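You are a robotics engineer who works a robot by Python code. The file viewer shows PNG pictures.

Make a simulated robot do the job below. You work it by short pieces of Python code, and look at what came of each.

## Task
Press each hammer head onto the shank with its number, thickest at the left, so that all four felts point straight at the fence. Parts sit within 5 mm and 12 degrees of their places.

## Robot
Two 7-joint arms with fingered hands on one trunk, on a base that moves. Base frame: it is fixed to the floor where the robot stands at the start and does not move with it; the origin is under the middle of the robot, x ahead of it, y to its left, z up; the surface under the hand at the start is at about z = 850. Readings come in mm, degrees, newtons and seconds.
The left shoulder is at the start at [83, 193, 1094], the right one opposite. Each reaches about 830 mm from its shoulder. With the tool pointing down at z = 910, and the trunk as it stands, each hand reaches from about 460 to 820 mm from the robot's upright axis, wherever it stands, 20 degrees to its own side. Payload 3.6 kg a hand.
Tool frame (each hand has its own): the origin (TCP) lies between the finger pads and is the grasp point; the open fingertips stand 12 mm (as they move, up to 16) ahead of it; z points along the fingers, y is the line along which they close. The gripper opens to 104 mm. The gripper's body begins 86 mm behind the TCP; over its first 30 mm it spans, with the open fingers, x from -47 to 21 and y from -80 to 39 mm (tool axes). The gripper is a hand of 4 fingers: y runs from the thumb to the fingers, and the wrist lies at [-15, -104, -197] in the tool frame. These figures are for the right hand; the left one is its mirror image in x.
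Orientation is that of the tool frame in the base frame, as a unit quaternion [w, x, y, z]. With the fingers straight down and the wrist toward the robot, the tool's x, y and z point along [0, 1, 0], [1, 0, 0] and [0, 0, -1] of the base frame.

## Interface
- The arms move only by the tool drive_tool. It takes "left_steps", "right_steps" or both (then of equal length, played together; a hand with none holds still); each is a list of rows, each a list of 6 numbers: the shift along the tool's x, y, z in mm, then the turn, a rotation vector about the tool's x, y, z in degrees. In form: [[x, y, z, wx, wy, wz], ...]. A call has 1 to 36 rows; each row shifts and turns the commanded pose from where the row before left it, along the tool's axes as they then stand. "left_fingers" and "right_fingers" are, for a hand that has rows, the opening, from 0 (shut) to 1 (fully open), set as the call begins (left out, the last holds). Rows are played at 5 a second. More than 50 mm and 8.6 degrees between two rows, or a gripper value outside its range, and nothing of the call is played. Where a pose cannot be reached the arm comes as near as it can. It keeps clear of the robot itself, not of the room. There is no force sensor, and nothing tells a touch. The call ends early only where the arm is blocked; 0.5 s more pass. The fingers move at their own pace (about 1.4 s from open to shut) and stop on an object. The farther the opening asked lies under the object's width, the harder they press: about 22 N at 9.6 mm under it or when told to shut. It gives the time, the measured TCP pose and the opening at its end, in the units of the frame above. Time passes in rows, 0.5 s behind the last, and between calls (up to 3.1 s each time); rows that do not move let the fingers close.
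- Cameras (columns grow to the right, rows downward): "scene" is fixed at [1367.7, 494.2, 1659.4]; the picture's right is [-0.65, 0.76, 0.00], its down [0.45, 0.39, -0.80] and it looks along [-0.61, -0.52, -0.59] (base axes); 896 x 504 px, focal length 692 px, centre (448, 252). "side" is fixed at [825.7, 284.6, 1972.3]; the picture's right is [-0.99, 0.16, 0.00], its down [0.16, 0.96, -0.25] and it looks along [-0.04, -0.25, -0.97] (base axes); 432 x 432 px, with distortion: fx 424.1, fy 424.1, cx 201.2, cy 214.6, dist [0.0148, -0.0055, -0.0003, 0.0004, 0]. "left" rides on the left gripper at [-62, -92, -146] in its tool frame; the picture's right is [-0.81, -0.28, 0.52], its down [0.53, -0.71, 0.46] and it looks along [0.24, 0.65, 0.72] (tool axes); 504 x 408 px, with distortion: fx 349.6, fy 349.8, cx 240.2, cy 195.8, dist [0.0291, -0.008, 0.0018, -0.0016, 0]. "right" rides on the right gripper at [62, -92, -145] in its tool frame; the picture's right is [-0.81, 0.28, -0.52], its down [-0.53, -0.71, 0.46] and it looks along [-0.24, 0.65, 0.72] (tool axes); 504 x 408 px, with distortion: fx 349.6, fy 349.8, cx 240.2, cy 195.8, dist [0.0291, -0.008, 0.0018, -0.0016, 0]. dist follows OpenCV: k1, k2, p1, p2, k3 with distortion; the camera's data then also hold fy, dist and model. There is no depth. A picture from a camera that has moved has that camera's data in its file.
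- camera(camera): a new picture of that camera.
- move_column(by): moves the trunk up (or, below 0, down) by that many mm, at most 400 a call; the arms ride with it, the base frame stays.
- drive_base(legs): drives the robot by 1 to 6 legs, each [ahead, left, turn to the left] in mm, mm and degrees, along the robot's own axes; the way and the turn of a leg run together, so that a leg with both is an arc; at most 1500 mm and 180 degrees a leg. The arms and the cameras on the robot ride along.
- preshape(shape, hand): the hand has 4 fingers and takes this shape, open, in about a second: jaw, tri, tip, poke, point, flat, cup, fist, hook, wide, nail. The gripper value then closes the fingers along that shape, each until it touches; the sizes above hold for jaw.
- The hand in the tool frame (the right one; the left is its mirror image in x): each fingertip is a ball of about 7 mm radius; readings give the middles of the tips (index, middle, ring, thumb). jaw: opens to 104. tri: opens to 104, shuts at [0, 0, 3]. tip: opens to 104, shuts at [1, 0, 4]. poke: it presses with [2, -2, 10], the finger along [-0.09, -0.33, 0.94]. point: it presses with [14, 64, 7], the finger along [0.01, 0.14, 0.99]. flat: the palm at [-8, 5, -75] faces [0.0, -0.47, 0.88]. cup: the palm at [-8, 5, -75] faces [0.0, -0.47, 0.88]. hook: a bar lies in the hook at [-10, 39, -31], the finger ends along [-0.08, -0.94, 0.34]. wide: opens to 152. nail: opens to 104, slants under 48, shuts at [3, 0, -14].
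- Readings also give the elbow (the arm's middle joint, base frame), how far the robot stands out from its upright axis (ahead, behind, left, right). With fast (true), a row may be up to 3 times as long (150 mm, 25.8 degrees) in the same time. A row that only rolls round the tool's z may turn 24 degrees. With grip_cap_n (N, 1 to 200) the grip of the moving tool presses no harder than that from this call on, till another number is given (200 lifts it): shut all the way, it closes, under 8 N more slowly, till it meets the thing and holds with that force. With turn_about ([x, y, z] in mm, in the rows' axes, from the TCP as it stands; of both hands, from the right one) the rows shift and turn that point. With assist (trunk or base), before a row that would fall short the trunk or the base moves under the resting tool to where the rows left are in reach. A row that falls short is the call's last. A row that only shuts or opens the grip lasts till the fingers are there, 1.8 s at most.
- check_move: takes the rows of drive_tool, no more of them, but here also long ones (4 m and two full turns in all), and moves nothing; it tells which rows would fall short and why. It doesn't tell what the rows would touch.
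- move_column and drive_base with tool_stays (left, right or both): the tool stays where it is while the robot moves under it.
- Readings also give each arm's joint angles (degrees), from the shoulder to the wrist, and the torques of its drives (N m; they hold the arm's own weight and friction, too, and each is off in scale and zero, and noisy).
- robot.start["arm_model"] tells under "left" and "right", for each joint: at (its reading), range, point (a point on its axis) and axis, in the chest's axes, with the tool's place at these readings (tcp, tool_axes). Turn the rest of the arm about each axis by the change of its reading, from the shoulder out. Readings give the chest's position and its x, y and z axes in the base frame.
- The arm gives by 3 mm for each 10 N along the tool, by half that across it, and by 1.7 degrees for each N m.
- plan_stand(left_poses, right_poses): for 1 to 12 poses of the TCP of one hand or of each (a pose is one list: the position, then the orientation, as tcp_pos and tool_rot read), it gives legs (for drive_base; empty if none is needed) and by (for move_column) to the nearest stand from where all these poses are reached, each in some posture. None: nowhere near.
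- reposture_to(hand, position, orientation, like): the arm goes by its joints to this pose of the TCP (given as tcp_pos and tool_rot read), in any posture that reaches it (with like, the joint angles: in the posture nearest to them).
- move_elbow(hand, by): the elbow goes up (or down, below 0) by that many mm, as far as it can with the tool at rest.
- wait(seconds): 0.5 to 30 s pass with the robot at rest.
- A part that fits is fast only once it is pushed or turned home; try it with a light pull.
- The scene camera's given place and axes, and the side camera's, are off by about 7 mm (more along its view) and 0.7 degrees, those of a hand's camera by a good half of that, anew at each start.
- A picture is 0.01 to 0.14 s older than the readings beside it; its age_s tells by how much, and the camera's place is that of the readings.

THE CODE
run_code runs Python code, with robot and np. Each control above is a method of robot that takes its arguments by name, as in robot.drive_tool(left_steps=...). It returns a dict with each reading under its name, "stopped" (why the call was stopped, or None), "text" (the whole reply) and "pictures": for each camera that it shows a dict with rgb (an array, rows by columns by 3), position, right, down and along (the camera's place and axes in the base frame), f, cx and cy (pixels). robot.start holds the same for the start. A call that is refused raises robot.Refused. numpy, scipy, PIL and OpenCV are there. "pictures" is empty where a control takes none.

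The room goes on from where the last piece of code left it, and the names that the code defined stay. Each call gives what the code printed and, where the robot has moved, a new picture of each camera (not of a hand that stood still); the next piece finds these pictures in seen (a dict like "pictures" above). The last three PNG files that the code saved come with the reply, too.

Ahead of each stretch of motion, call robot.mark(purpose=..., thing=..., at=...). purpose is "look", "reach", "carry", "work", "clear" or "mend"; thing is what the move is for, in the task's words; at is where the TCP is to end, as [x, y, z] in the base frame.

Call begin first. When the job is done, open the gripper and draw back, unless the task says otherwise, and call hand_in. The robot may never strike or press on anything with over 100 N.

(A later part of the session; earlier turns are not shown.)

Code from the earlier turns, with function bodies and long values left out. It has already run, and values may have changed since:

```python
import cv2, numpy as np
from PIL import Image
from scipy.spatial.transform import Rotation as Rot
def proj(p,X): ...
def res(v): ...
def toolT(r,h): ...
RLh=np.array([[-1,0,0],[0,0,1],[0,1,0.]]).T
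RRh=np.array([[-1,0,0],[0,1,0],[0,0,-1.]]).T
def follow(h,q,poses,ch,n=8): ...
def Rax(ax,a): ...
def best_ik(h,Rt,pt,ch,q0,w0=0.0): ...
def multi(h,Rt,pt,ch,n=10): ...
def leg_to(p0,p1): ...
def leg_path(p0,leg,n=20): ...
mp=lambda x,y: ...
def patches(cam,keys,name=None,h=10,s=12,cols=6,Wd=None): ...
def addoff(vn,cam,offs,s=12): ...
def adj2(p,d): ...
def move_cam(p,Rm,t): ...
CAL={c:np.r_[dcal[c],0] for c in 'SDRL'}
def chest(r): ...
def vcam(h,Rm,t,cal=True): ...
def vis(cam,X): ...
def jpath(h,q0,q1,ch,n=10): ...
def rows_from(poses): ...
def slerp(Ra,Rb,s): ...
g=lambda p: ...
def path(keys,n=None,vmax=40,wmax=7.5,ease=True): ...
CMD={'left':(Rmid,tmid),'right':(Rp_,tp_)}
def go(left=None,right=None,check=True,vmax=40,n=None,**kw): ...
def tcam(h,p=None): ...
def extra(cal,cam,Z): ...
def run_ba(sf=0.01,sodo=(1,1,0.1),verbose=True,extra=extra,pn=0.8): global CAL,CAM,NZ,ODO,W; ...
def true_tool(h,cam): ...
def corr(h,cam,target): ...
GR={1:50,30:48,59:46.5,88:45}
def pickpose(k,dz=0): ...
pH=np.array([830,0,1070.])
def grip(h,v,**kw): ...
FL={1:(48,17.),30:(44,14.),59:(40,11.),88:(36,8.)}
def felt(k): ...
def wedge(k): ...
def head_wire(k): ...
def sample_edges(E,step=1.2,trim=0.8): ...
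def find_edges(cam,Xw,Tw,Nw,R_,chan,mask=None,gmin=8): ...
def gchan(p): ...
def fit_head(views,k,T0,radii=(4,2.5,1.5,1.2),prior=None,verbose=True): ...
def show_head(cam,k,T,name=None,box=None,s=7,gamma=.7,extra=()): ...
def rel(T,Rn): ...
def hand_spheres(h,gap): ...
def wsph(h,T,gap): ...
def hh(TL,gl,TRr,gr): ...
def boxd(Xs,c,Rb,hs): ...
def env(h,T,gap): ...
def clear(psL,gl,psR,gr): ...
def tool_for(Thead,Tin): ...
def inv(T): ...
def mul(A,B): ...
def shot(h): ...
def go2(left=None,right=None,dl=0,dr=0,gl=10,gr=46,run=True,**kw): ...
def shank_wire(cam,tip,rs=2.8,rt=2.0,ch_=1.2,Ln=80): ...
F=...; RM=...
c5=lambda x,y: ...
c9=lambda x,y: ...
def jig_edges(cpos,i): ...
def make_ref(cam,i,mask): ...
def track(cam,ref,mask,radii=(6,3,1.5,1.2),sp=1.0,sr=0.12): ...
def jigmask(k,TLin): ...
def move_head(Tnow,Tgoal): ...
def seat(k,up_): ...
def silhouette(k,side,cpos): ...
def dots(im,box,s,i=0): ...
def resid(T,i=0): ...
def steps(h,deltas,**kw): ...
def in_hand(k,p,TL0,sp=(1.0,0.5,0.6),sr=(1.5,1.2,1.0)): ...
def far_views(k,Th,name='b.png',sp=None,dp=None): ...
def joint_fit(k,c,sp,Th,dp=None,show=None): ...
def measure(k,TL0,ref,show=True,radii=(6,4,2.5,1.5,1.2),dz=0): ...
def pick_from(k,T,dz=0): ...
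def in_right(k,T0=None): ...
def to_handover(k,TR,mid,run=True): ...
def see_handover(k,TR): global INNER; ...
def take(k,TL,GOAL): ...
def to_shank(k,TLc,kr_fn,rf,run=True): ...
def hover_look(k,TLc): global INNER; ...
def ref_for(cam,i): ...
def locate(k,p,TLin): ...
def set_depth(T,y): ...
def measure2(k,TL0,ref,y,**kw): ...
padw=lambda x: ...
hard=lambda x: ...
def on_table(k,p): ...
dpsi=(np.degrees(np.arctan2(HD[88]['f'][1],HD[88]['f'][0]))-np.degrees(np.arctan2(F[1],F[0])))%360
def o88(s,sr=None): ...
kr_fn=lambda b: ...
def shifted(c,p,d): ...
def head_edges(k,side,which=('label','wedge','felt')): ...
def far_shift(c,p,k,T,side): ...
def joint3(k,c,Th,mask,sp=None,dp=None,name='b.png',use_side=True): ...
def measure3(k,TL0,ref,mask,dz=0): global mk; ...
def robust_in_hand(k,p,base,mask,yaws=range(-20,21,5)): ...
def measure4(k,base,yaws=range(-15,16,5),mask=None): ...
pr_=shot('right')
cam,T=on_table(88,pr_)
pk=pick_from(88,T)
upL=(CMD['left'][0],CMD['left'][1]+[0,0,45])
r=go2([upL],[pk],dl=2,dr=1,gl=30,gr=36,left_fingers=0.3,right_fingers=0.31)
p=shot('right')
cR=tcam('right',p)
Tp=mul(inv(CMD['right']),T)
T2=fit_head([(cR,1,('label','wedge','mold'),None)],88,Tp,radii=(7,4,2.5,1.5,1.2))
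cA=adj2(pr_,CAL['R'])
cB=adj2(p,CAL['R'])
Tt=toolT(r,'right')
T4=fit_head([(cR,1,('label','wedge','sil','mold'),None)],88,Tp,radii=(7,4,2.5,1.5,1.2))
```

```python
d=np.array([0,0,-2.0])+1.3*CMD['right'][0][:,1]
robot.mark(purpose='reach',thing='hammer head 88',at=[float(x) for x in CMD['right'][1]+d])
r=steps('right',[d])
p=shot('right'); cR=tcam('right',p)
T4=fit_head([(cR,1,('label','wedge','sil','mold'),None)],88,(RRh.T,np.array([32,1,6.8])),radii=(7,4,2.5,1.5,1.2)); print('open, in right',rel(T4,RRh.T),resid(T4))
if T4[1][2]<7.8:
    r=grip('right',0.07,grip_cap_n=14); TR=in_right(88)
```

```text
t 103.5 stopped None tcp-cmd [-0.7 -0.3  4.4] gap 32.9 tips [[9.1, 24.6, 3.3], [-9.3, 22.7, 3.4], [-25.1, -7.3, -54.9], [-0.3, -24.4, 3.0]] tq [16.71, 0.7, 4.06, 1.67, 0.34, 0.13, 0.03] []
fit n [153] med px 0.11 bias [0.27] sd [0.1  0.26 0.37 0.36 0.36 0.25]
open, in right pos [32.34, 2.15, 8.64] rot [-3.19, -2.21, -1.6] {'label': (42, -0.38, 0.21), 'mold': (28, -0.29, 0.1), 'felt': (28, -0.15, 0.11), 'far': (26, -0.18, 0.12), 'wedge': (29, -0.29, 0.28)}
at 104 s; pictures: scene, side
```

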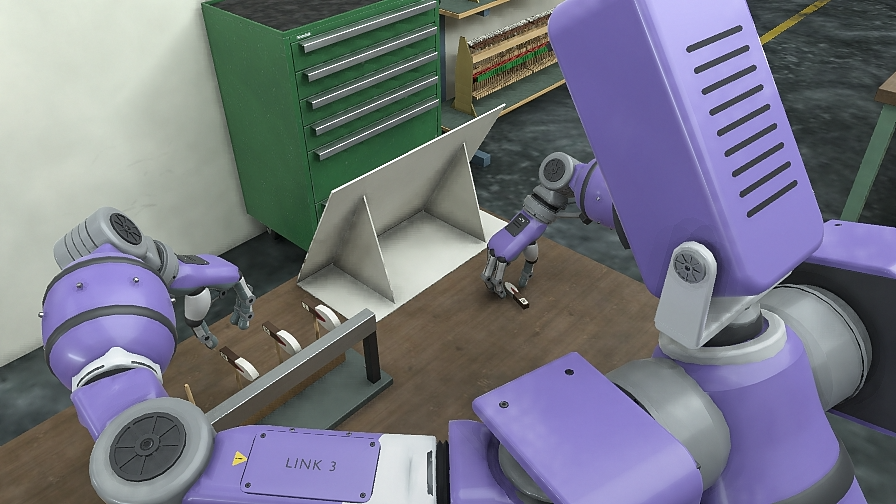

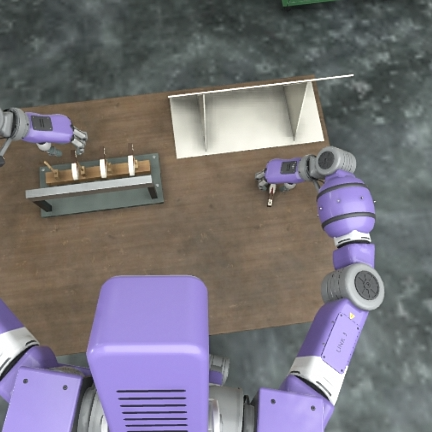

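```python
d=np.array([0,0,2.6])-0.6*CMD['right'][0][:,1]
robot.mark(purpose='reach',thing='hammer head 88',at=[float(x) for x in CMD['right'][1]+d])
r=steps('right',[d])
r=grip('right',0.07,grip_cap_n=15); print(r['right_joint torques']); TR=in_right(88)
```

```text
t 103.9 stopped None tcp-cmd [-0.3 -0.5  1.9] gap 32.5 tips [[9.1, 24.6, 3.3], [-9.3, 22.7, 3.4], [-25.1, -7.3, -54.9], [0.2, -24.0, 2.7]] tq [17.82, 1.69, 5.26, 2.35, 0.6, 0.0, 0.09] []
right grip t 105.0 gap 15.4 tips [[8.2, 12.5, 3.3], [-9.9, 13.4, 3.4], [-25.5, -7.0, -59.1], [0.9, -11.9, 1.4]] tcp [568.4, -43.4, 864.1] None
[18.35, 1.39, 5.26, 1.97, 0.59, 0.07, 0.04]
fit n [89] med px 0.11 bias [0.49] sd [0.15 0.31 0.41 0.44 0.69 0.53]
in right pos [32.15, 0.32, 8.1] rot [-5.67, 0.08, 3.53]
at 105 s; pictures: scene, right, side, c.png
```

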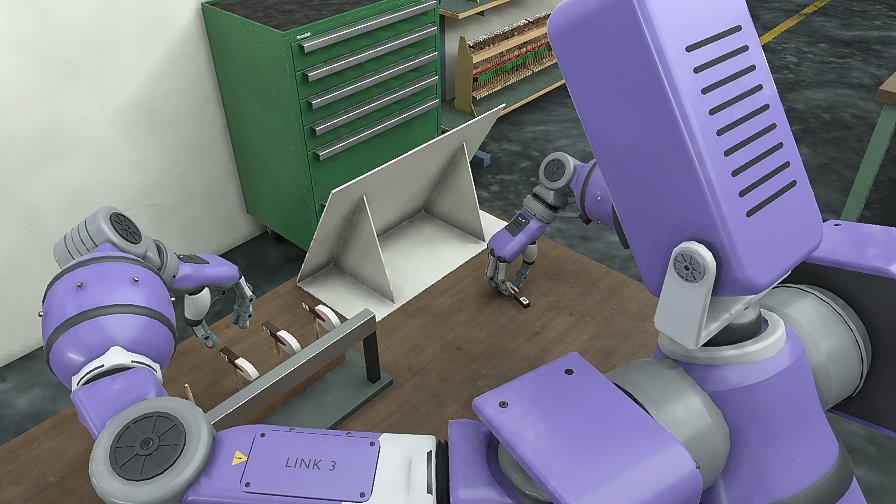

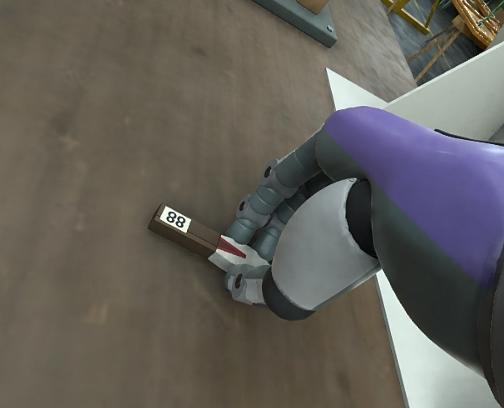

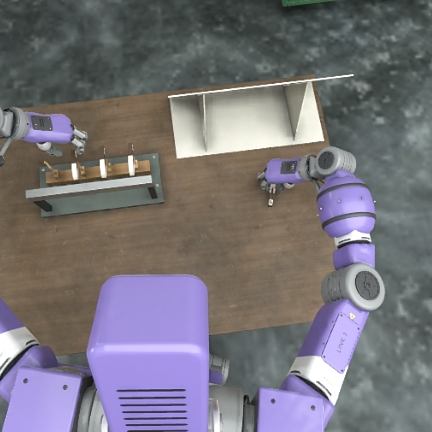

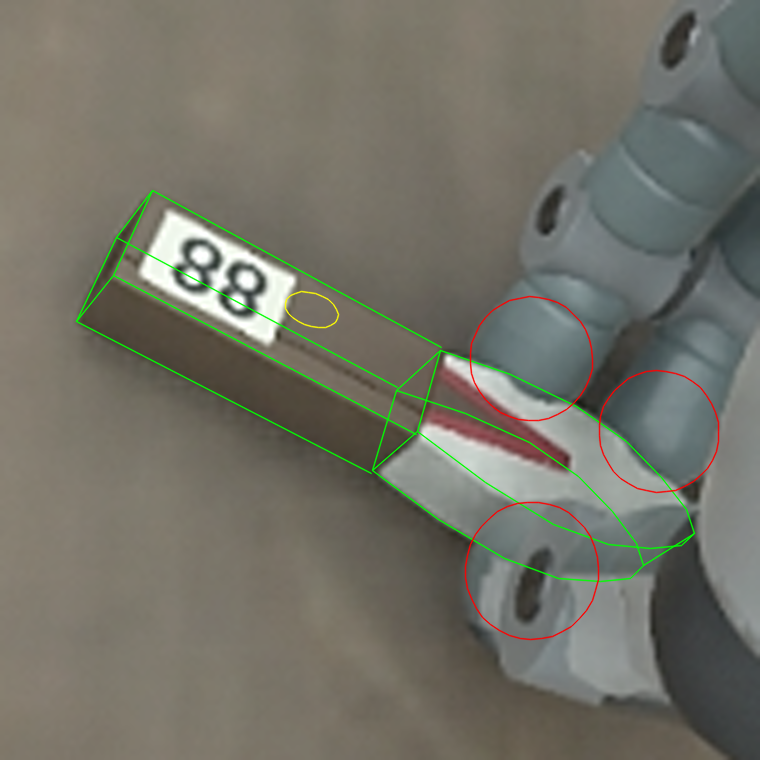

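```python
rc=robot.camera(camera='right'); print(rc['text'][:1500])
cR=tcam('right',rc['pictures']['right'])
Image.fromarray(rc['pictures']['right']['rgb'][185:315,190:320]).resize((1040,1040),Image.LANCZOS).save('a.png')
```

```text
taken
at 105 s; pictures: a.png
```

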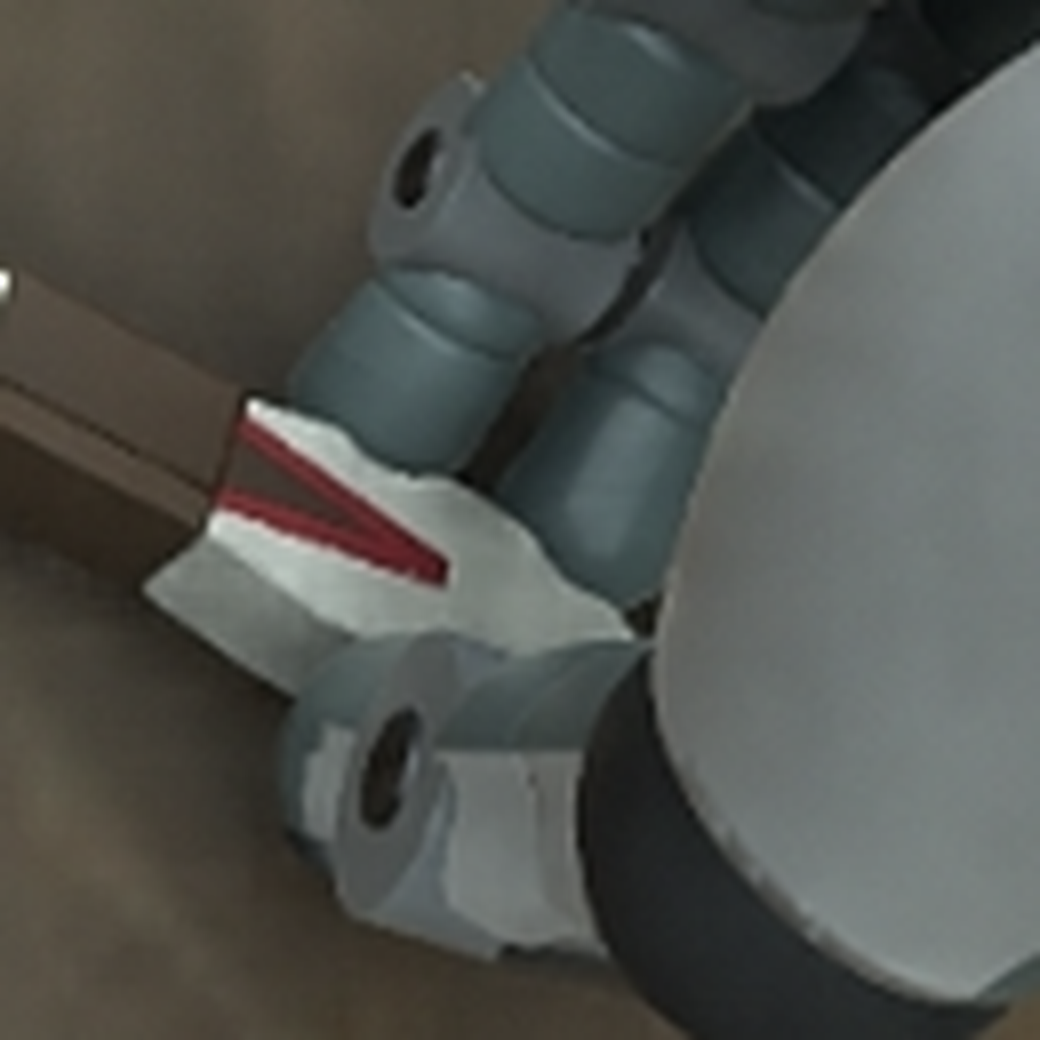

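```python
HR=tool_for((RM,pH),TR)
robot.mark(purpose='carry',thing='hammer head 88',at=[float(x) for x in HR[1]])
r=steps('right',[[0,0,6],[0,0,8]])
TR=in_right(88,TR)
```

```text
t 105.9 stopped None tcp-cmd [ 1.3 -0.6 -0.7] gap 15.0 tips [[8.9, 11.9, 3.4], [-9.9, 13.4, 3.4], [-25.0, -5.6, -65.4], [0.9, -11.9, 1.4]] tq [17.9, 2.11, 5.53, 2.16, 0.61, 0.16, 0.09] []
fit n [81] med px 0.08 bias [0.49] sd [0.17 0.31 0.44 0.45 0.69 0.49]
in right pos [32.03, -0.6, 8.59] rot [-4.36, 0.03, 4.96]
at 106 s; pictures: scene, right, side, c.png
```

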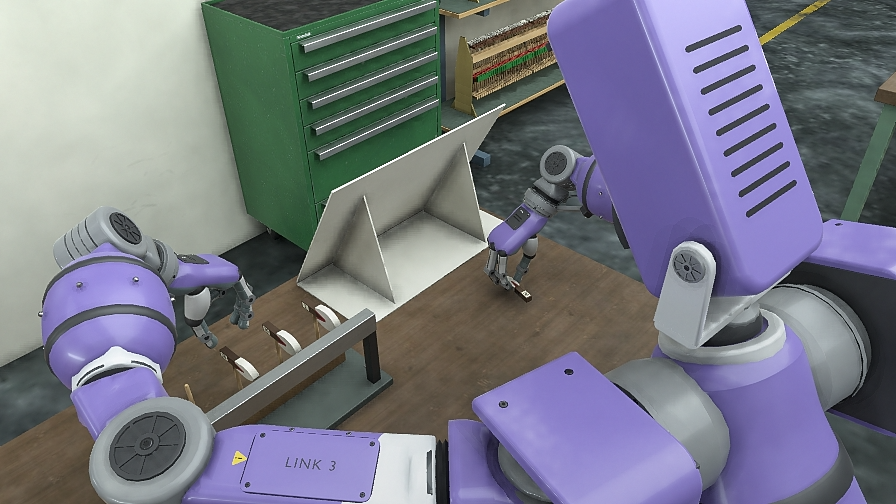

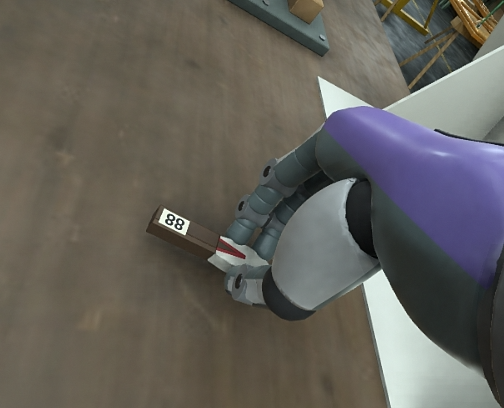

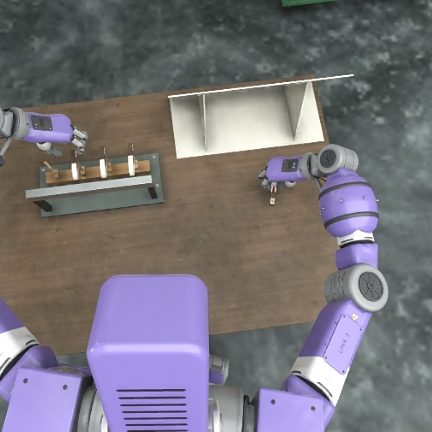

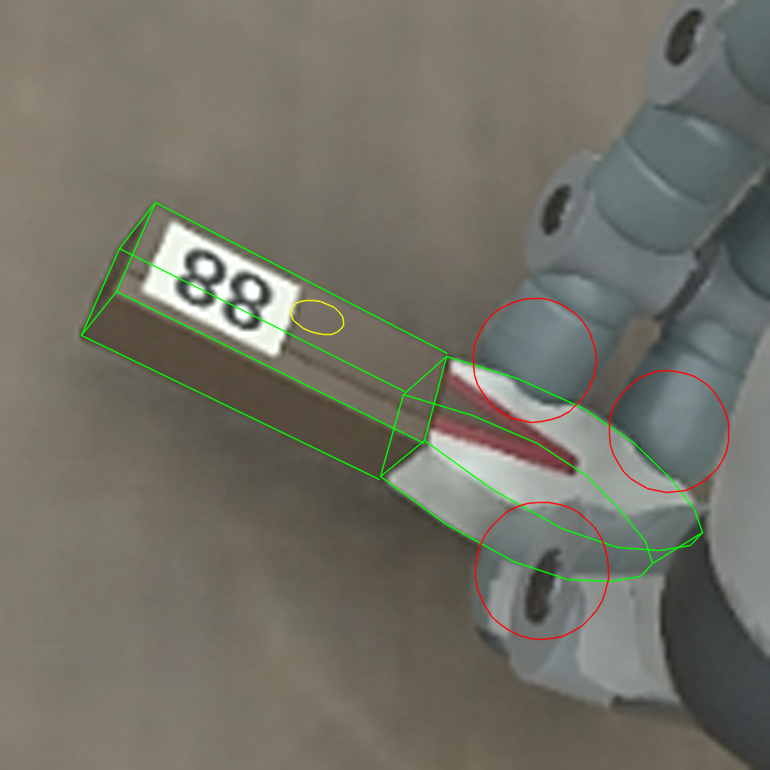

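```python
TR2=in_right(88,TR)
TR2=in_right(88,TR)
HR=tool_for((RM,pH),TR); R0_,t0=CMD['right']
kr=[(slerp(R0_,o88(1.0),0.0),t0+[0,0,26]),(o88(0.68,0.8),np.array([600,-5,980.])),(o88(0.3,0.4),np.array([690,40,1040.])),HR]
print(np.degrees(Rot.from_matrix(o88(1.0)@R0_.T).as_rotvec()),len(path([CMD['right']]+kr))-1)
preH=(RM@RLh,pH+[0,0,40]-11*F)
kl=[(slerp(CMD['left'][0],preH[0],0.5),(CMD['left'][1]+preH[1])/2+[10,-10,25]),preH]
nr=len(path([CMD['right']]+kr)); nl=len(path([CMD['left']]+kl)); print(nr,nl)
try: go2(kl,kr,dl=max(0,nr-nl),gl=32,gr=13,run=False)
except Exception as e: print('ERR',e)
```

```text
fit n [81] med px 0.08 bias [0.49] sd [0.17 0.31 0.44 0.45 0.7  0.5 ]
in right pos [32.02, -0.58, 8.62] rot [-4.35, 0.0, 4.94]
fit n [82] med px 0.08 bias [0.49] sd [0.16 0.3  0.43 0.45 0.71 0.51]
in right pos [32.01, -0.54, 8.67] rot [-4.29, -0.04, 4.91]
[0.4 0.9 1.2] 31
32 11
hand-hand [436, 431, 427, 422, 416, 411, 406, 401, 398, 395, 393, 379, 365, 353, 344, 336, 332, 329, 327, 328, 330, 333, 318, 288, 259, 220, 178, 135, 91, 50, 25, 15]
left {'table': 179, 'fence': 67, 'easel': 92, 'shanks': 43}
right {'table': 14, 'fence': 112, 'easel': 69, 'shanks': 204}
NOT MOVED: every row is in reach
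left fingertips at the last pose, as now bent (base frame): [[807.0, -2.0, 1106.0], [806.0, -18.0, 1106.0], [835.0, -36.0, 1166.0], [853.0, -12.0, 1107.0]]
right fingertips at the last pose, as now bent (base frame): [[824.0, 24.0, 1061.0], [825.0, 42.0, 1061.0], [759.0, 59.0, 1086.0], [825.0, 31.0, 1085.0]]
at 106 s; pictures: scene, side, c.png
```

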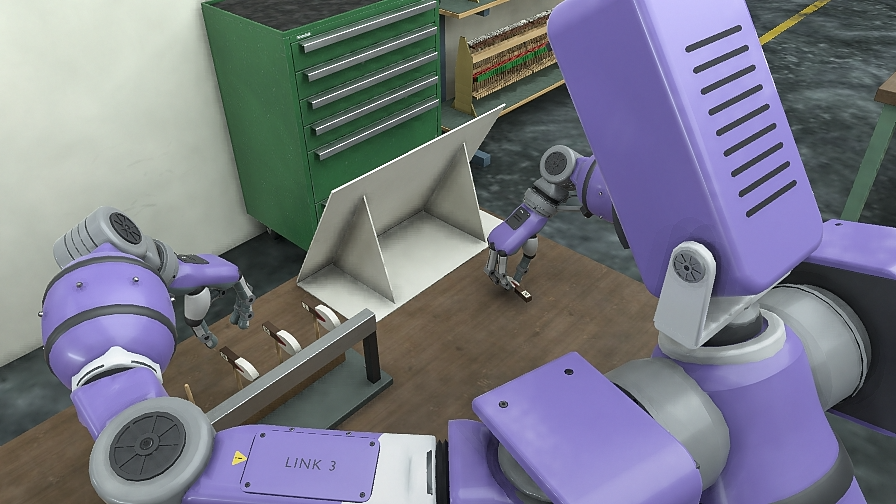

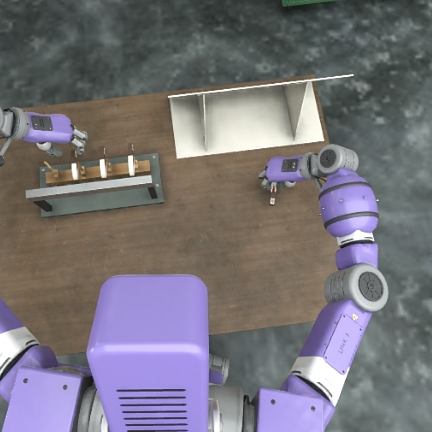

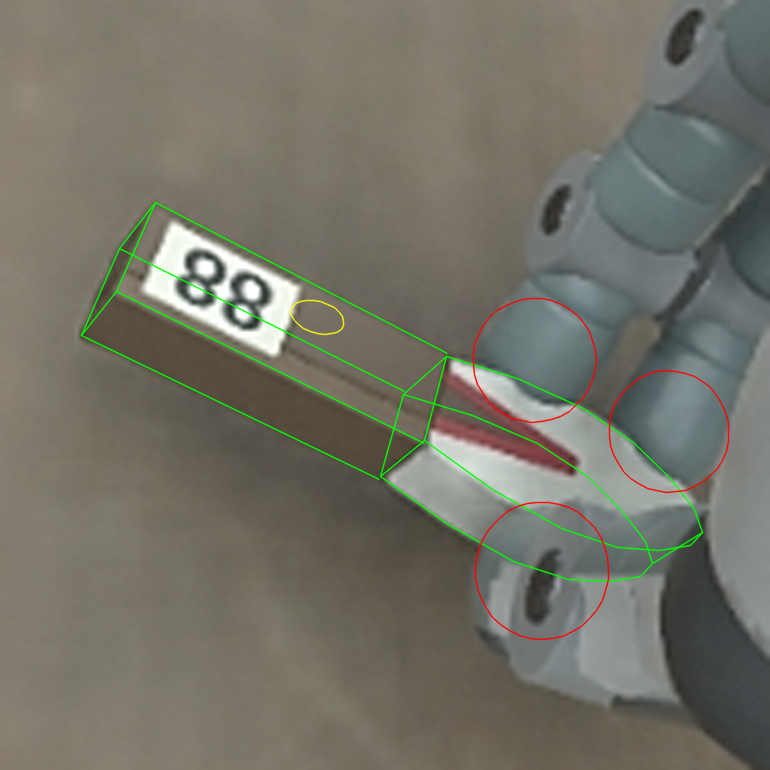

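```python
TR=TR2
HR=tool_for((RM,pH),TR); kr[-1]=HR
for G in ([-1,-0.9,3.6],[-2,-0.9,3.6],[0,-0.9,3.6]):
    tl=tool_for((RM,pH),(RLh.T,np.array(G,float))); print(G,hh(tl,30,HR,13),hh(tl,8,HR,13))
robot.mark(purpose='carry',thing='hammer head 88',at=[float(x) for x in HR[1]])
r=go2(kl,kr,dl=max(0,nr-nl),gl=32,gr=13)
TR,TL=see_handover(88,TR)
```

```text
[-1, -0.9, 3.6] 1.5443161096044093 2.1974509421219395
[-2, -0.9, 3.6] 2.503958939223061 3.1750630428716313
[0, -0.9, 3.6] 0.5883369411090591 1.2219009180704
hand-hand [436, 431, 427, 422, 416, 411, 406, 401, 398, 395, 393, 379, 365, 353, 343, 336, 332, 329, 327, 328, 330, 333, 318, 288, 259, 220, 178, 135, 91, 50, 25, 16]
left {'table': 179, 'fence': 67, 'easel': 92, 'shanks': 43}
right {'table': 14, 'fence': 112, 'easel': 69, 'shanks': 204}
rows 31 stopped None t 112.6 []
left tcp [ 829.3  -12.4 1109.5] cmd [ 829.6  -11.  1110. ] rot err [-0.2 -0.3  0.1] gap 30.0 q [124.  44. -79. 100. 108. -70. -17.]
   tips [[-7.7, 23.1, 3.6], [7.0, 23.2, 4.1], [25.0, -6.8, -56.3], [-0.2, -24.3, 3.0]]
right tcp [ 823.3   32.3 1072.8] cmd [ 822.7   32.2 1072.9] rot err [-0.2  0.   0.1] gap 14.1 q [104.  37. -72.  97. 121. -72. 130.]
   tips [[7.7, 11.8, 3.2], [-7.8, 11.8, 2.4], [-25.0, -4.4, -66.0], [-0.2, -12.6, 2.3]]
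fit n [111] med px 0.08 bias [0.44] sd [0.12 0.23 0.36 0.34 0.86 0.56]
in right pos [32.04, 0.24, 10.81] rot [-2.31, -2.59, 3.67]
pred in left pos [-11.04, -2.07, 40.94] rot [1.87, -2.58, -1.34]
fit n [168] med px 0.13 bias [0.04] sd [0.1  0.42 0.16 0.2  0.27 0.71]
fit in left pos [-11.07, -1.18, 33.47] rot [5.41, -3.91, 2.75] {'inner': (23, 0.23, 0.27), 'label': (27, 0.07, 0.21), 'tail': (1, -0.5, 0.0), 'mold': (40, -0.17, 0.13), 'felt': (26, -0.06, 0.18), 'far': (15, -0.03, 0.27), 'base': (8, -0.01, 0.16), 'wedge': (28, -0.05, 0.17)}
at 113 s; pictures: scene, right, left, side, c.png, a.png
```

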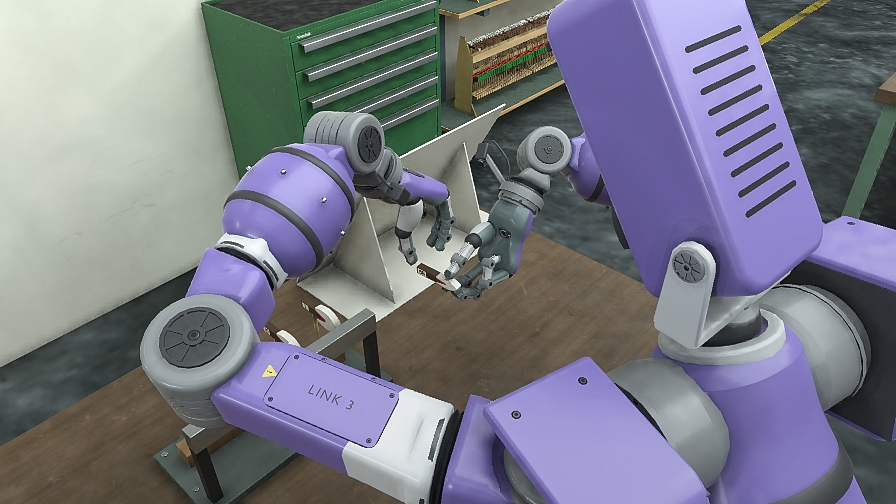

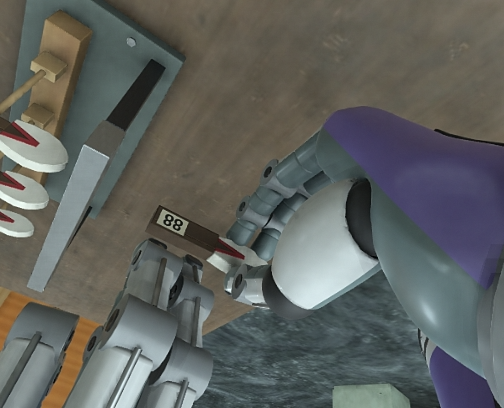

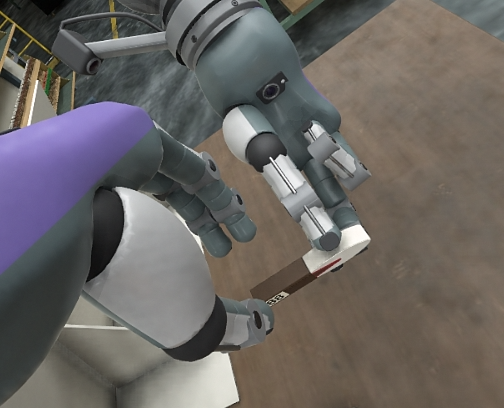

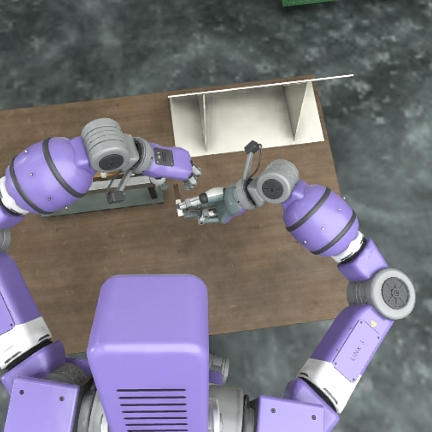

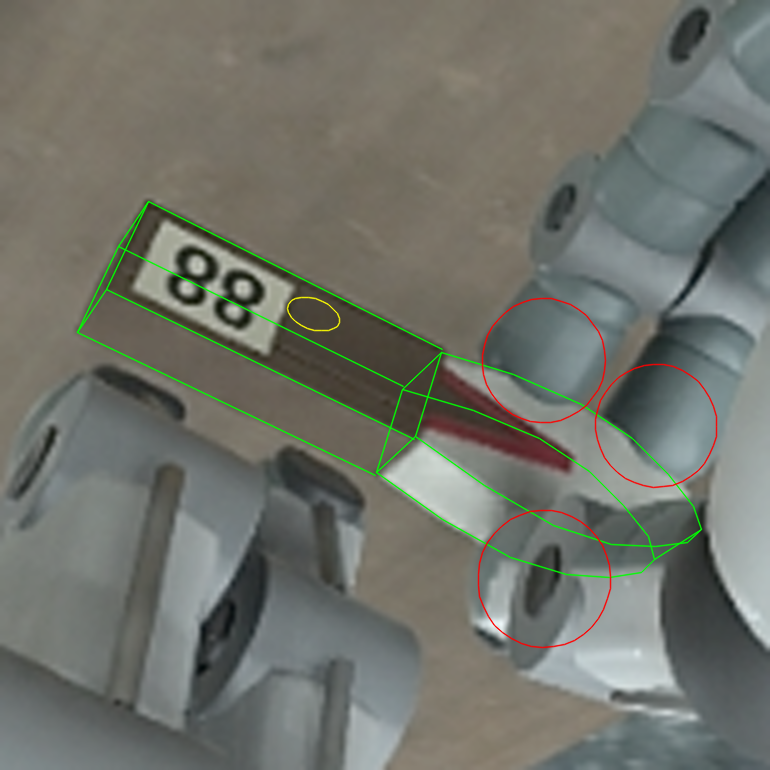

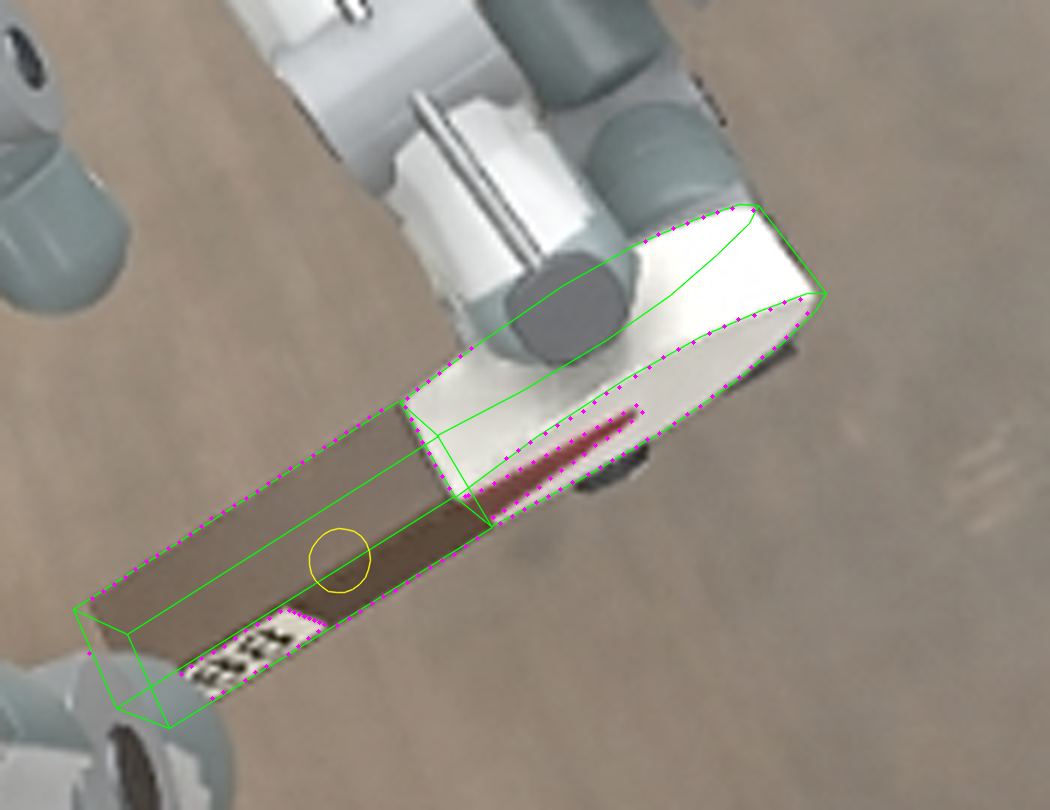

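```python
pL=shot('left'); pR=shot('right')
a=Image.fromarray(pL['rgb'][205:325,240:385]).resize((1160,960),Image.LANCZOS); a.save('a.png')
b=Image.fromarray(pR['rgb'][190:310,135:280]).resize((1160,960),Image.LANCZOS); b.save('b.png')
```

```text
at 113 s; pictures: a.png, b.png
```

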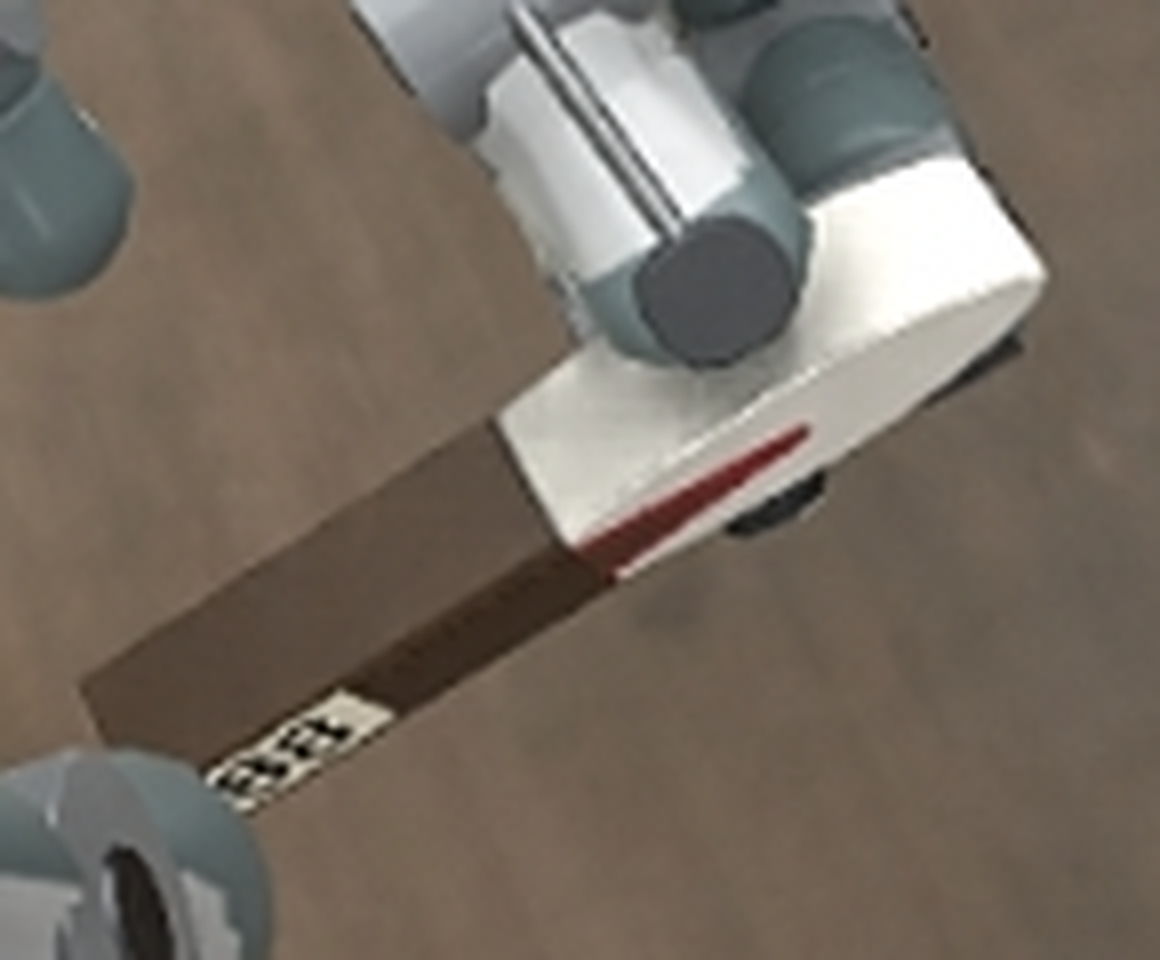

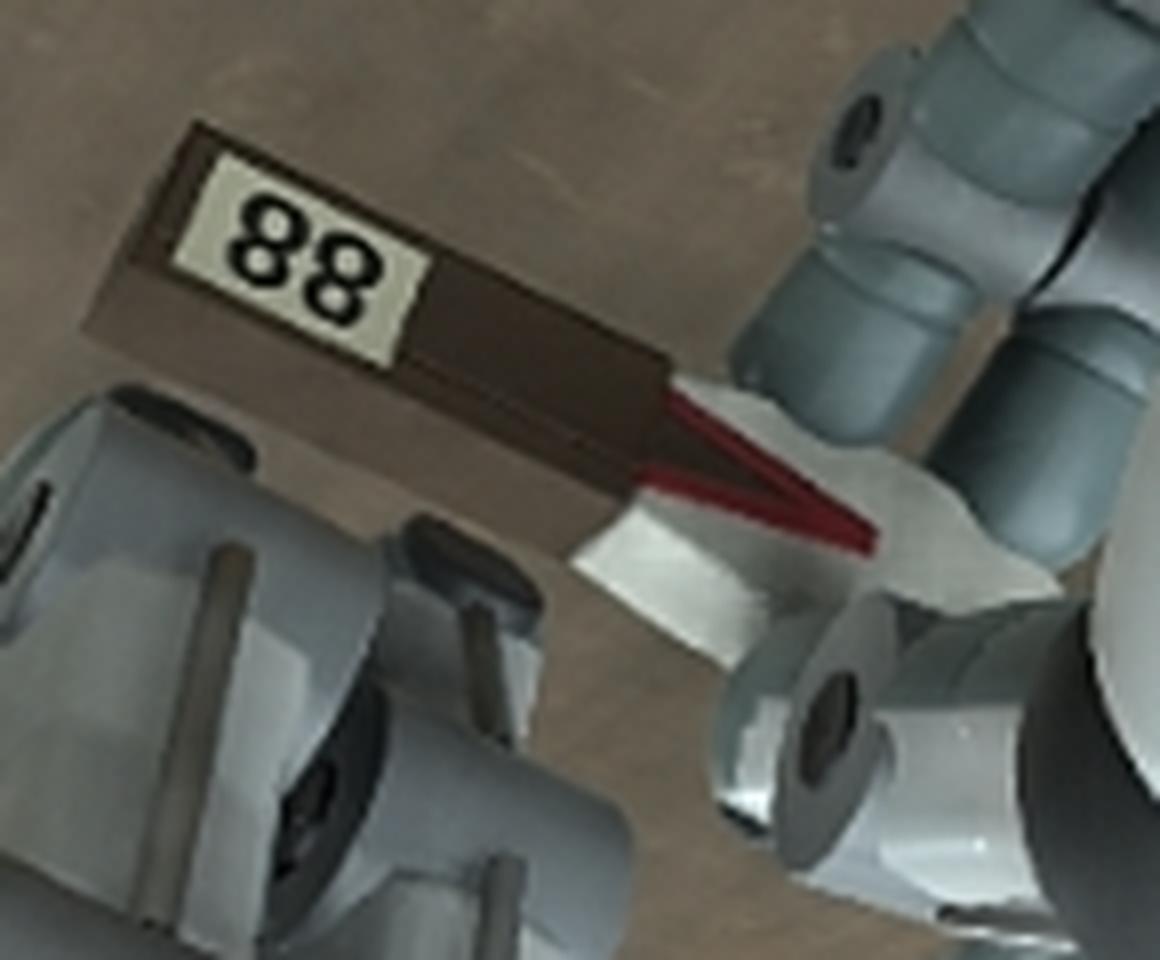

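```python
TLm=toolT(r,'left'); TRm=toolT(r,'right')
Trel=mul(inv(TLm),TRm)
cL=tcam('left',pL); cRl=vcam('right',*Trel); cRl['rgb']=pR['rgb']
T0=mul(Trel,TR); print('pred by measured poses',rel(T0,RLh.T))
for wl in [('label','wedge','sil','mold','base'),]:
    Tq=fit_head([(cL,-1,wl,None),(cRl,1,('label','wedge','mold'),None)],88,(T0[0],T0[1]-[0,0,3]),radii=(7,5,3,2,1.5))
    print(rel(Tq,RLh.T)); print(resid(Tq,0)); print(resid(Tq,1))
# corner fit
def px(box0,s,pts): return np.array(pts,float)/s+np.array(box0)-0.5
# left picture corners: tail top far, base top far, base top near, base bottom near, tip top far, tip near
uvL=px((240,205),8,[(79,686),(496,416),(570,547),(619,578),(958,157),(1046,274),(343,689),(396,714)])
XL=np.array([[-22,-6,5],[14,-6,5],[14,-6,-5],[14,5.8,-5],[50,0,5],[50,0,-5],[-4,-5,-5.1],[-4,5,-5.1]],float)
print(np.round(proj(cL,XL@TL[0].T+TL[1])-uvL,1)); print(np.round(proj(cL,XL@Tq[0].T+Tq[1])-uvL,1))
uvR=px((135,190),8,[(195,119),(80,328),(670,357),(570,562),(219,154),(431,260),(391,369),(172,260)])
XR=np.array([[-22,6,5],[-22,-6,-5],[14,6,5],[14,-6,-5],[-20,5,5.1],[-4,5,5.1],[-4,-5,5.1],[-20,-5,5.1]],float)
print(np.round(proj(cRl,XR@T0[0].T+T0[1])-uvR,1)); print(np.round(proj(cRl,XR@Tq[0].T+Tq[1])-uvR,1))
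box=(235,190,410,325); show_head(cL,88,Tq,'a.png',box,6); show_head(cRl,88,Tq,'b.png',s=6)
```

```text
pred by measured poses pos [-12.66, -2.75, 40.38] rot [2.24, -2.55, -1.33]
fit n [173, 107] med px 0.23 bias [0.14 0.3 ] sd [0.06 0.03 0.02 0.19 0.05 0.08]
pos [-10.5, 0.9, 37.82] rot [4.38, -2.29, -0.95]
{'inner': (22, 0.36, 0.38), 'label': (31, -0.31, 0.52), 'mold': (41, -0.33, 0.12), 'felt': (27, -0.14, 0.2), 'far': (15, 0.18, 0.15), 'base': (8, -0.41, 0.07), 'wedge': (29, -0.03, 0.27)}
{'mold': (40, -0.11, 0.15), 'wedge': (29, -0.43, 0.27), 'label': (38, -0.62, 1.02)}
[[-2.7  0.9]
 [-0.5 -0.1]
 [-0.6 -0.7]
 [-0.4  0.7]
 [ 1.7 -0.4]
 [ 1.9 -0.3]
 [-0.   0. ]
 [-0.2  0.5]]
[[-0.2 -0.2]
 [-0.5  0.2]
 [-1.2 -0.6]
 [ 0.2  0.3]
 [ 1.3  0.1]
 [ 1.   0.3]
 [ 0.5 -0.7]
 [ 1.2 -0.5]]
[[ 0.4  0.5]
 [ 0.4  0.6]
 [-0.3  0.3]
 [-1.2 -0.2]
 [ 0.2 -0.8]
 [ 0.5 -0.6]
 [-0.3  0.6]
 [-0.8  0.6]]
[[-2.3 -1.2]
 [-2.7 -0.5]
 [-1.3 -0.6]
 [-2.6 -0.8]
 [-2.5 -2.4]
 [-1.3 -1.8]
 [-2.5  0.1]
 [-3.9 -0.2]]
at 113 s; pictures: a.png, b.png
```

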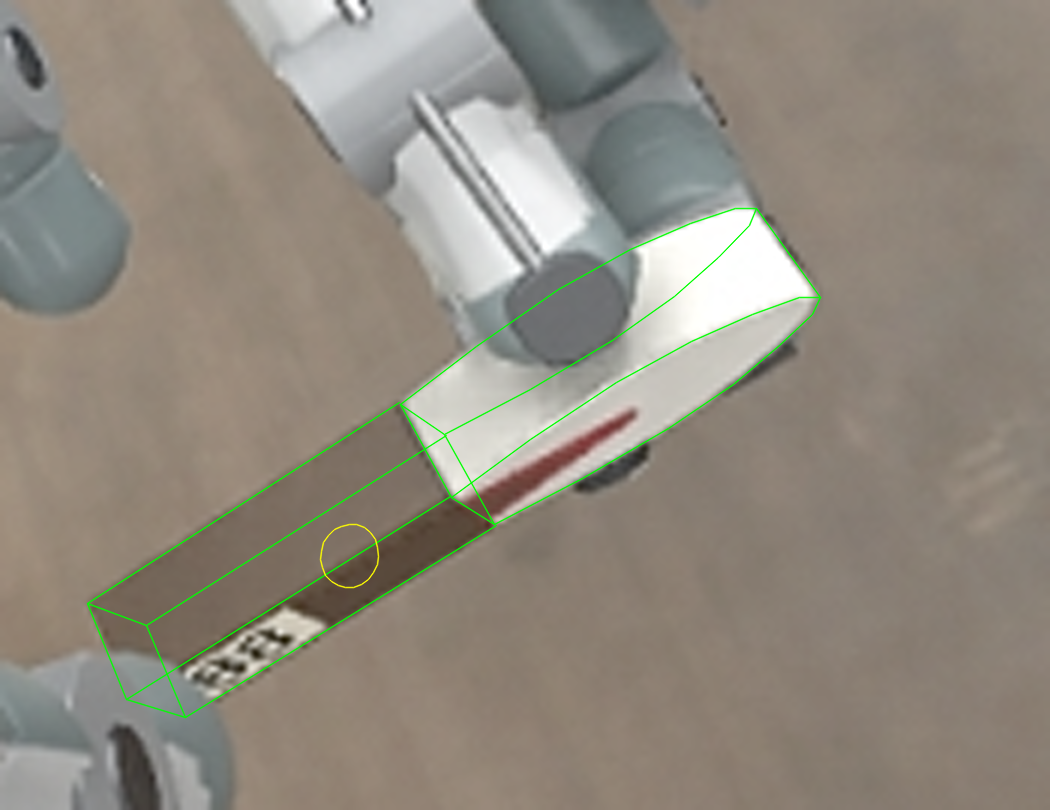

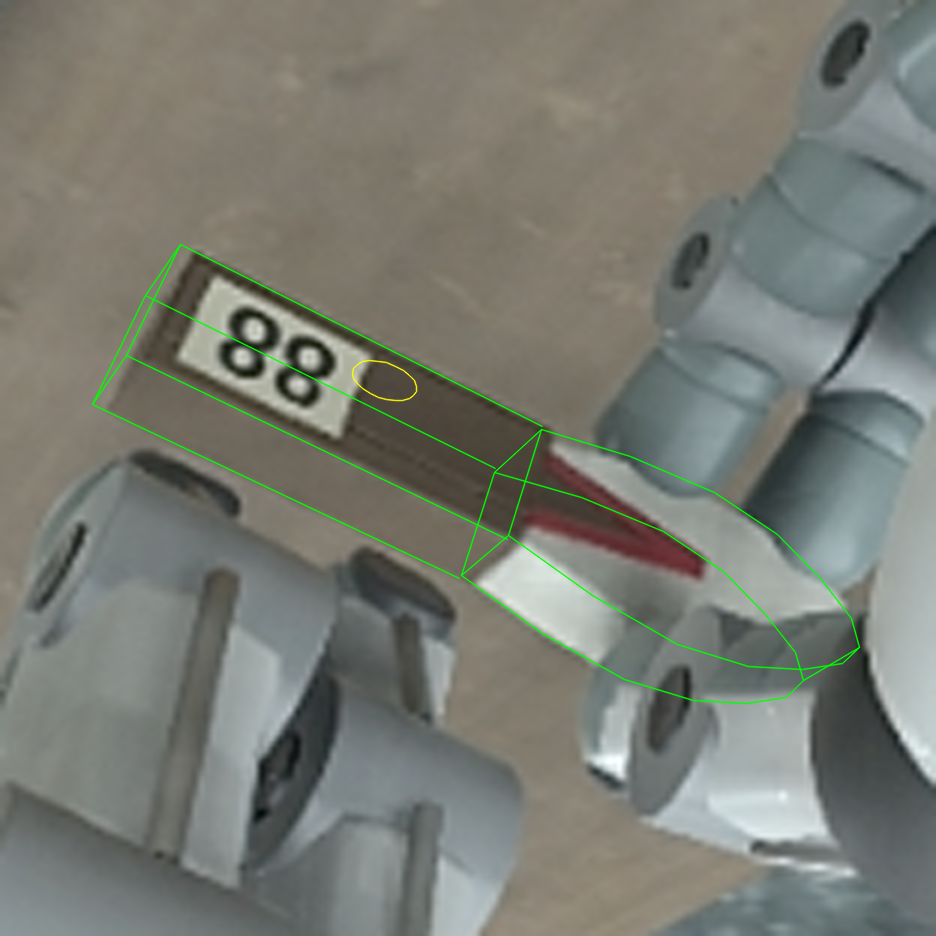

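```python
def pr_c(R2,t2):
    e=(proj(cL,XL[[0,1,3,6,7]]@R2.T+t2)-uvL[[0,1,3,6,7]])/np.array([0.12,0.4,0.4,0.4,0.4])[:,None]
    return np.r_[e.ravel(),np.degrees(Rot.from_matrix(T0[0].T@R2).as_rotvec())/[1.5,1,0.4]]
TL=fit_head([(cL,-1,('label','wedge','sil','mold','base'),None)],88,Tq,radii=(2.5,1.5,1.2),prior=pr_c)
print(rel(TL,RLh.T),resid(TL)); print(np.round(proj(cL,XL@TL[0].T+TL[1])-uvL,1).tolist())
show_head(cL,88,TL,'a.png',(200,110,410,325),5,extra=[('ball',cL,x,7,(255,0,0)) for x in r['left_fingertips']]+[('ball',cL,Trel[0]@np.array(x)+Trel[1],7,(0,0,255)) for x in r['right_fingertips']])
# right tips in head frame (by the right camera), left tips in head frame at goal
print('right tips in head',[(TR[0].T@(np.array(x)-TR[1])).round(1).tolist() for x in r['right_fingertips']])
for G in ([-1,-0.9,3.6],[-2.5,-0.9,3.6],[-3.5,-0.9,3.6]):
    Tg=(RLh.T,np.array(G,float))
    print(G,'left tips in head',[(Tg[0].T@(np.array(x)-Tg[1])).round(1).tolist() for x in r['left_fingertips']], hh(tool_for(mul(CMD['right'],TR),Tg),30,CMD['right'],14))
```

```text
fit n [167] med px 0.12 bias [0.07] sd [0.1  0.41 0.15 0.2  0.2  0.53]
pos [-11.12, -0.98, 33.85] rot [5.4, -3.42, 1.63] {'inner': (23, 0.17, 0.27), 'label': (27, 0.05, 0.2), 'mold': (40, -0.18, 0.11), 'felt': (26, -0.1, 0.21), 'far': (15, -0.03, 0.31), 'base': (8, -0.08, 0.12), 'wedge': (28, -0.04, 0.17)}
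[[-2.2, 0.7], [-0.5, -0.1], [-0.7, -0.6], [-0.1, 0.5], [1.9, -0.6], [2.1, -0.3], [0.0, -0.1], [0.1, 0.3]]
right tips in head [[25.4, 9.7, 6.9], [40.8, 8.7, 7.0], [59.9, -11.4, 73.8], [31.7, -15.2, 6.5]]
[-1, -0.9, 3.6] left tips in head [[6.7, 0.0, 24.0], [-8.0, 0.5, 24.1], [-26.0, -59.9, -5.9], [-0.8, -0.6, -23.4]] 4.412653929095299
[-2.5, -0.9, 3.6] left tips in head [[5.2, 0.0, 24.0], [-9.5, 0.5, 24.1], [-27.5, -59.9, -5.9], [-2.3, -0.6, -23.4]] 5.903850790851983
[-3.5, -0.9, 3.6] left tips in head [[4.2, 0.0, 24.0], [-10.5, 0.5, 24.1], [-28.5, -59.9, -5.9], [-3.3, -0.6, -23.4]] 6.898520882349516
at 113 s; pictures: a.png
```

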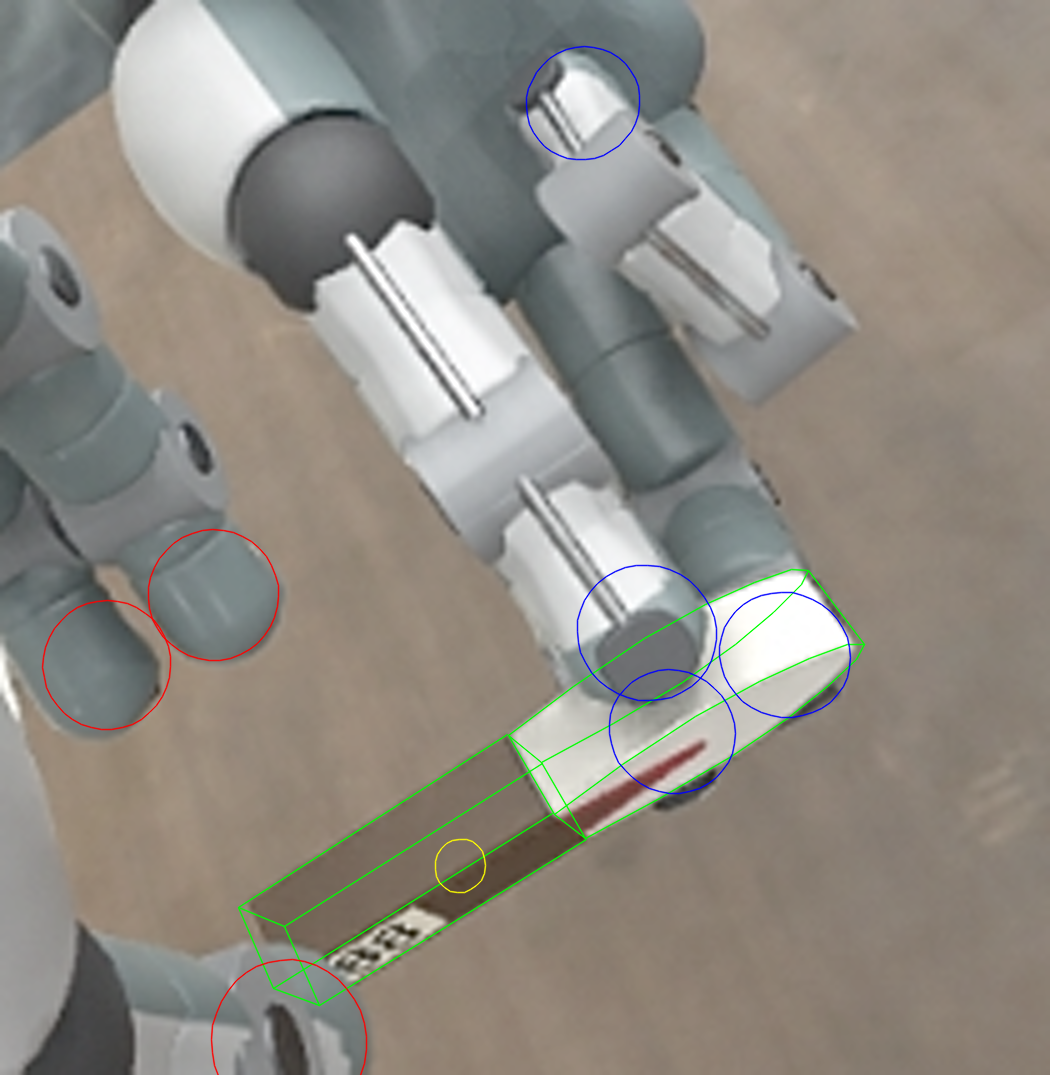

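```python
def pr_d(R2,t2): return hard(np.r_[(t2[2]-37.0)/0.15,np.degrees(Rot.from_matrix(Tq[0].T@R2).as_rotvec())/[1.5,1,0.4]])
TL=fit_head([(cL,-1,('label','wedge','sil','mold','base'),None)],88,Tq,radii=(2.5,1.5,1.2),prior=pr_d)
print(rel(TL,RLh.T),resid(TL)); print(np.round(proj(cL,XL@TL[0].T+TL[1])-uvL,1).tolist())
Hw=mul(CMD['left'],TL)
off=mul(inv(TLm),CMD['left'])   # cmd relative to measured
Rmeas_in_cmd=mul(CMD['left'],Trel)
for G in ([-1.5,-0.9,3.6],[-2.5,-0.9,3.6]):
    for fr in (0,0.5,1):
        Rg=slerp(TL[0],RLh.T,fr)
        tg=tool_for(Hw,(Rg,np.array(G,float))); print(G,fr,round(hh(tg,30,Rmeas_in_cmd,14),1),round(hh(tg,8,Rmeas_in_cmd,14),1),tg[1]-CMD['left'][1])
```

```text
fit n [171] med px 0.17 bias [0.12] sd [0.09 0.15 0.06 0.19 0.15 0.39]
pos [-10.42, 0.35, 36.7] rot [4.55, -2.57, -0.42] {'inner': (22, 0.35, 0.32), 'label': (29, -0.12, 0.26), 'mold': (41, -0.29, 0.12), 'felt': (27, -0.11, 0.16), 'far': (16, 0.09, 0.13), 'base': (8, -0.87, 0.06), 'wedge': (28, -0.05, 0.11)}
[[-1.1, 0.3], [-0.9, 0.3], [-1.5, -0.4], [-0.2, 0.6], [1.1, 0.1], [0.8, 0.3], [-0.1, -0.2], [0.5, -0.0]]
[-1.5, -0.9, 3.6] 0 3.9 4.9 [ -0.9   9.  -33.1]
[-1.5, -0.9, 3.6] 0.5 5.3 6.2 [ -0.7   8.9 -33.1]
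[-1.5, -0.9, 3.6] 1 6.4 7.2 [ -0.5   8.9 -33.1]
[-2.5, -0.9, 3.6] 0 4.9 5.9 [ -0.9   8.  -33.1]
[-2.5, -0.9, 3.6] 0.5 6.3 7.2 [ -0.7   7.9 -33.1]
[-2.5, -0.9, 3.6] 1 7.4 8.2 [ -0.5   7.9 -33.1]
at 113 s; pictures: none, as the robot has not moved
```

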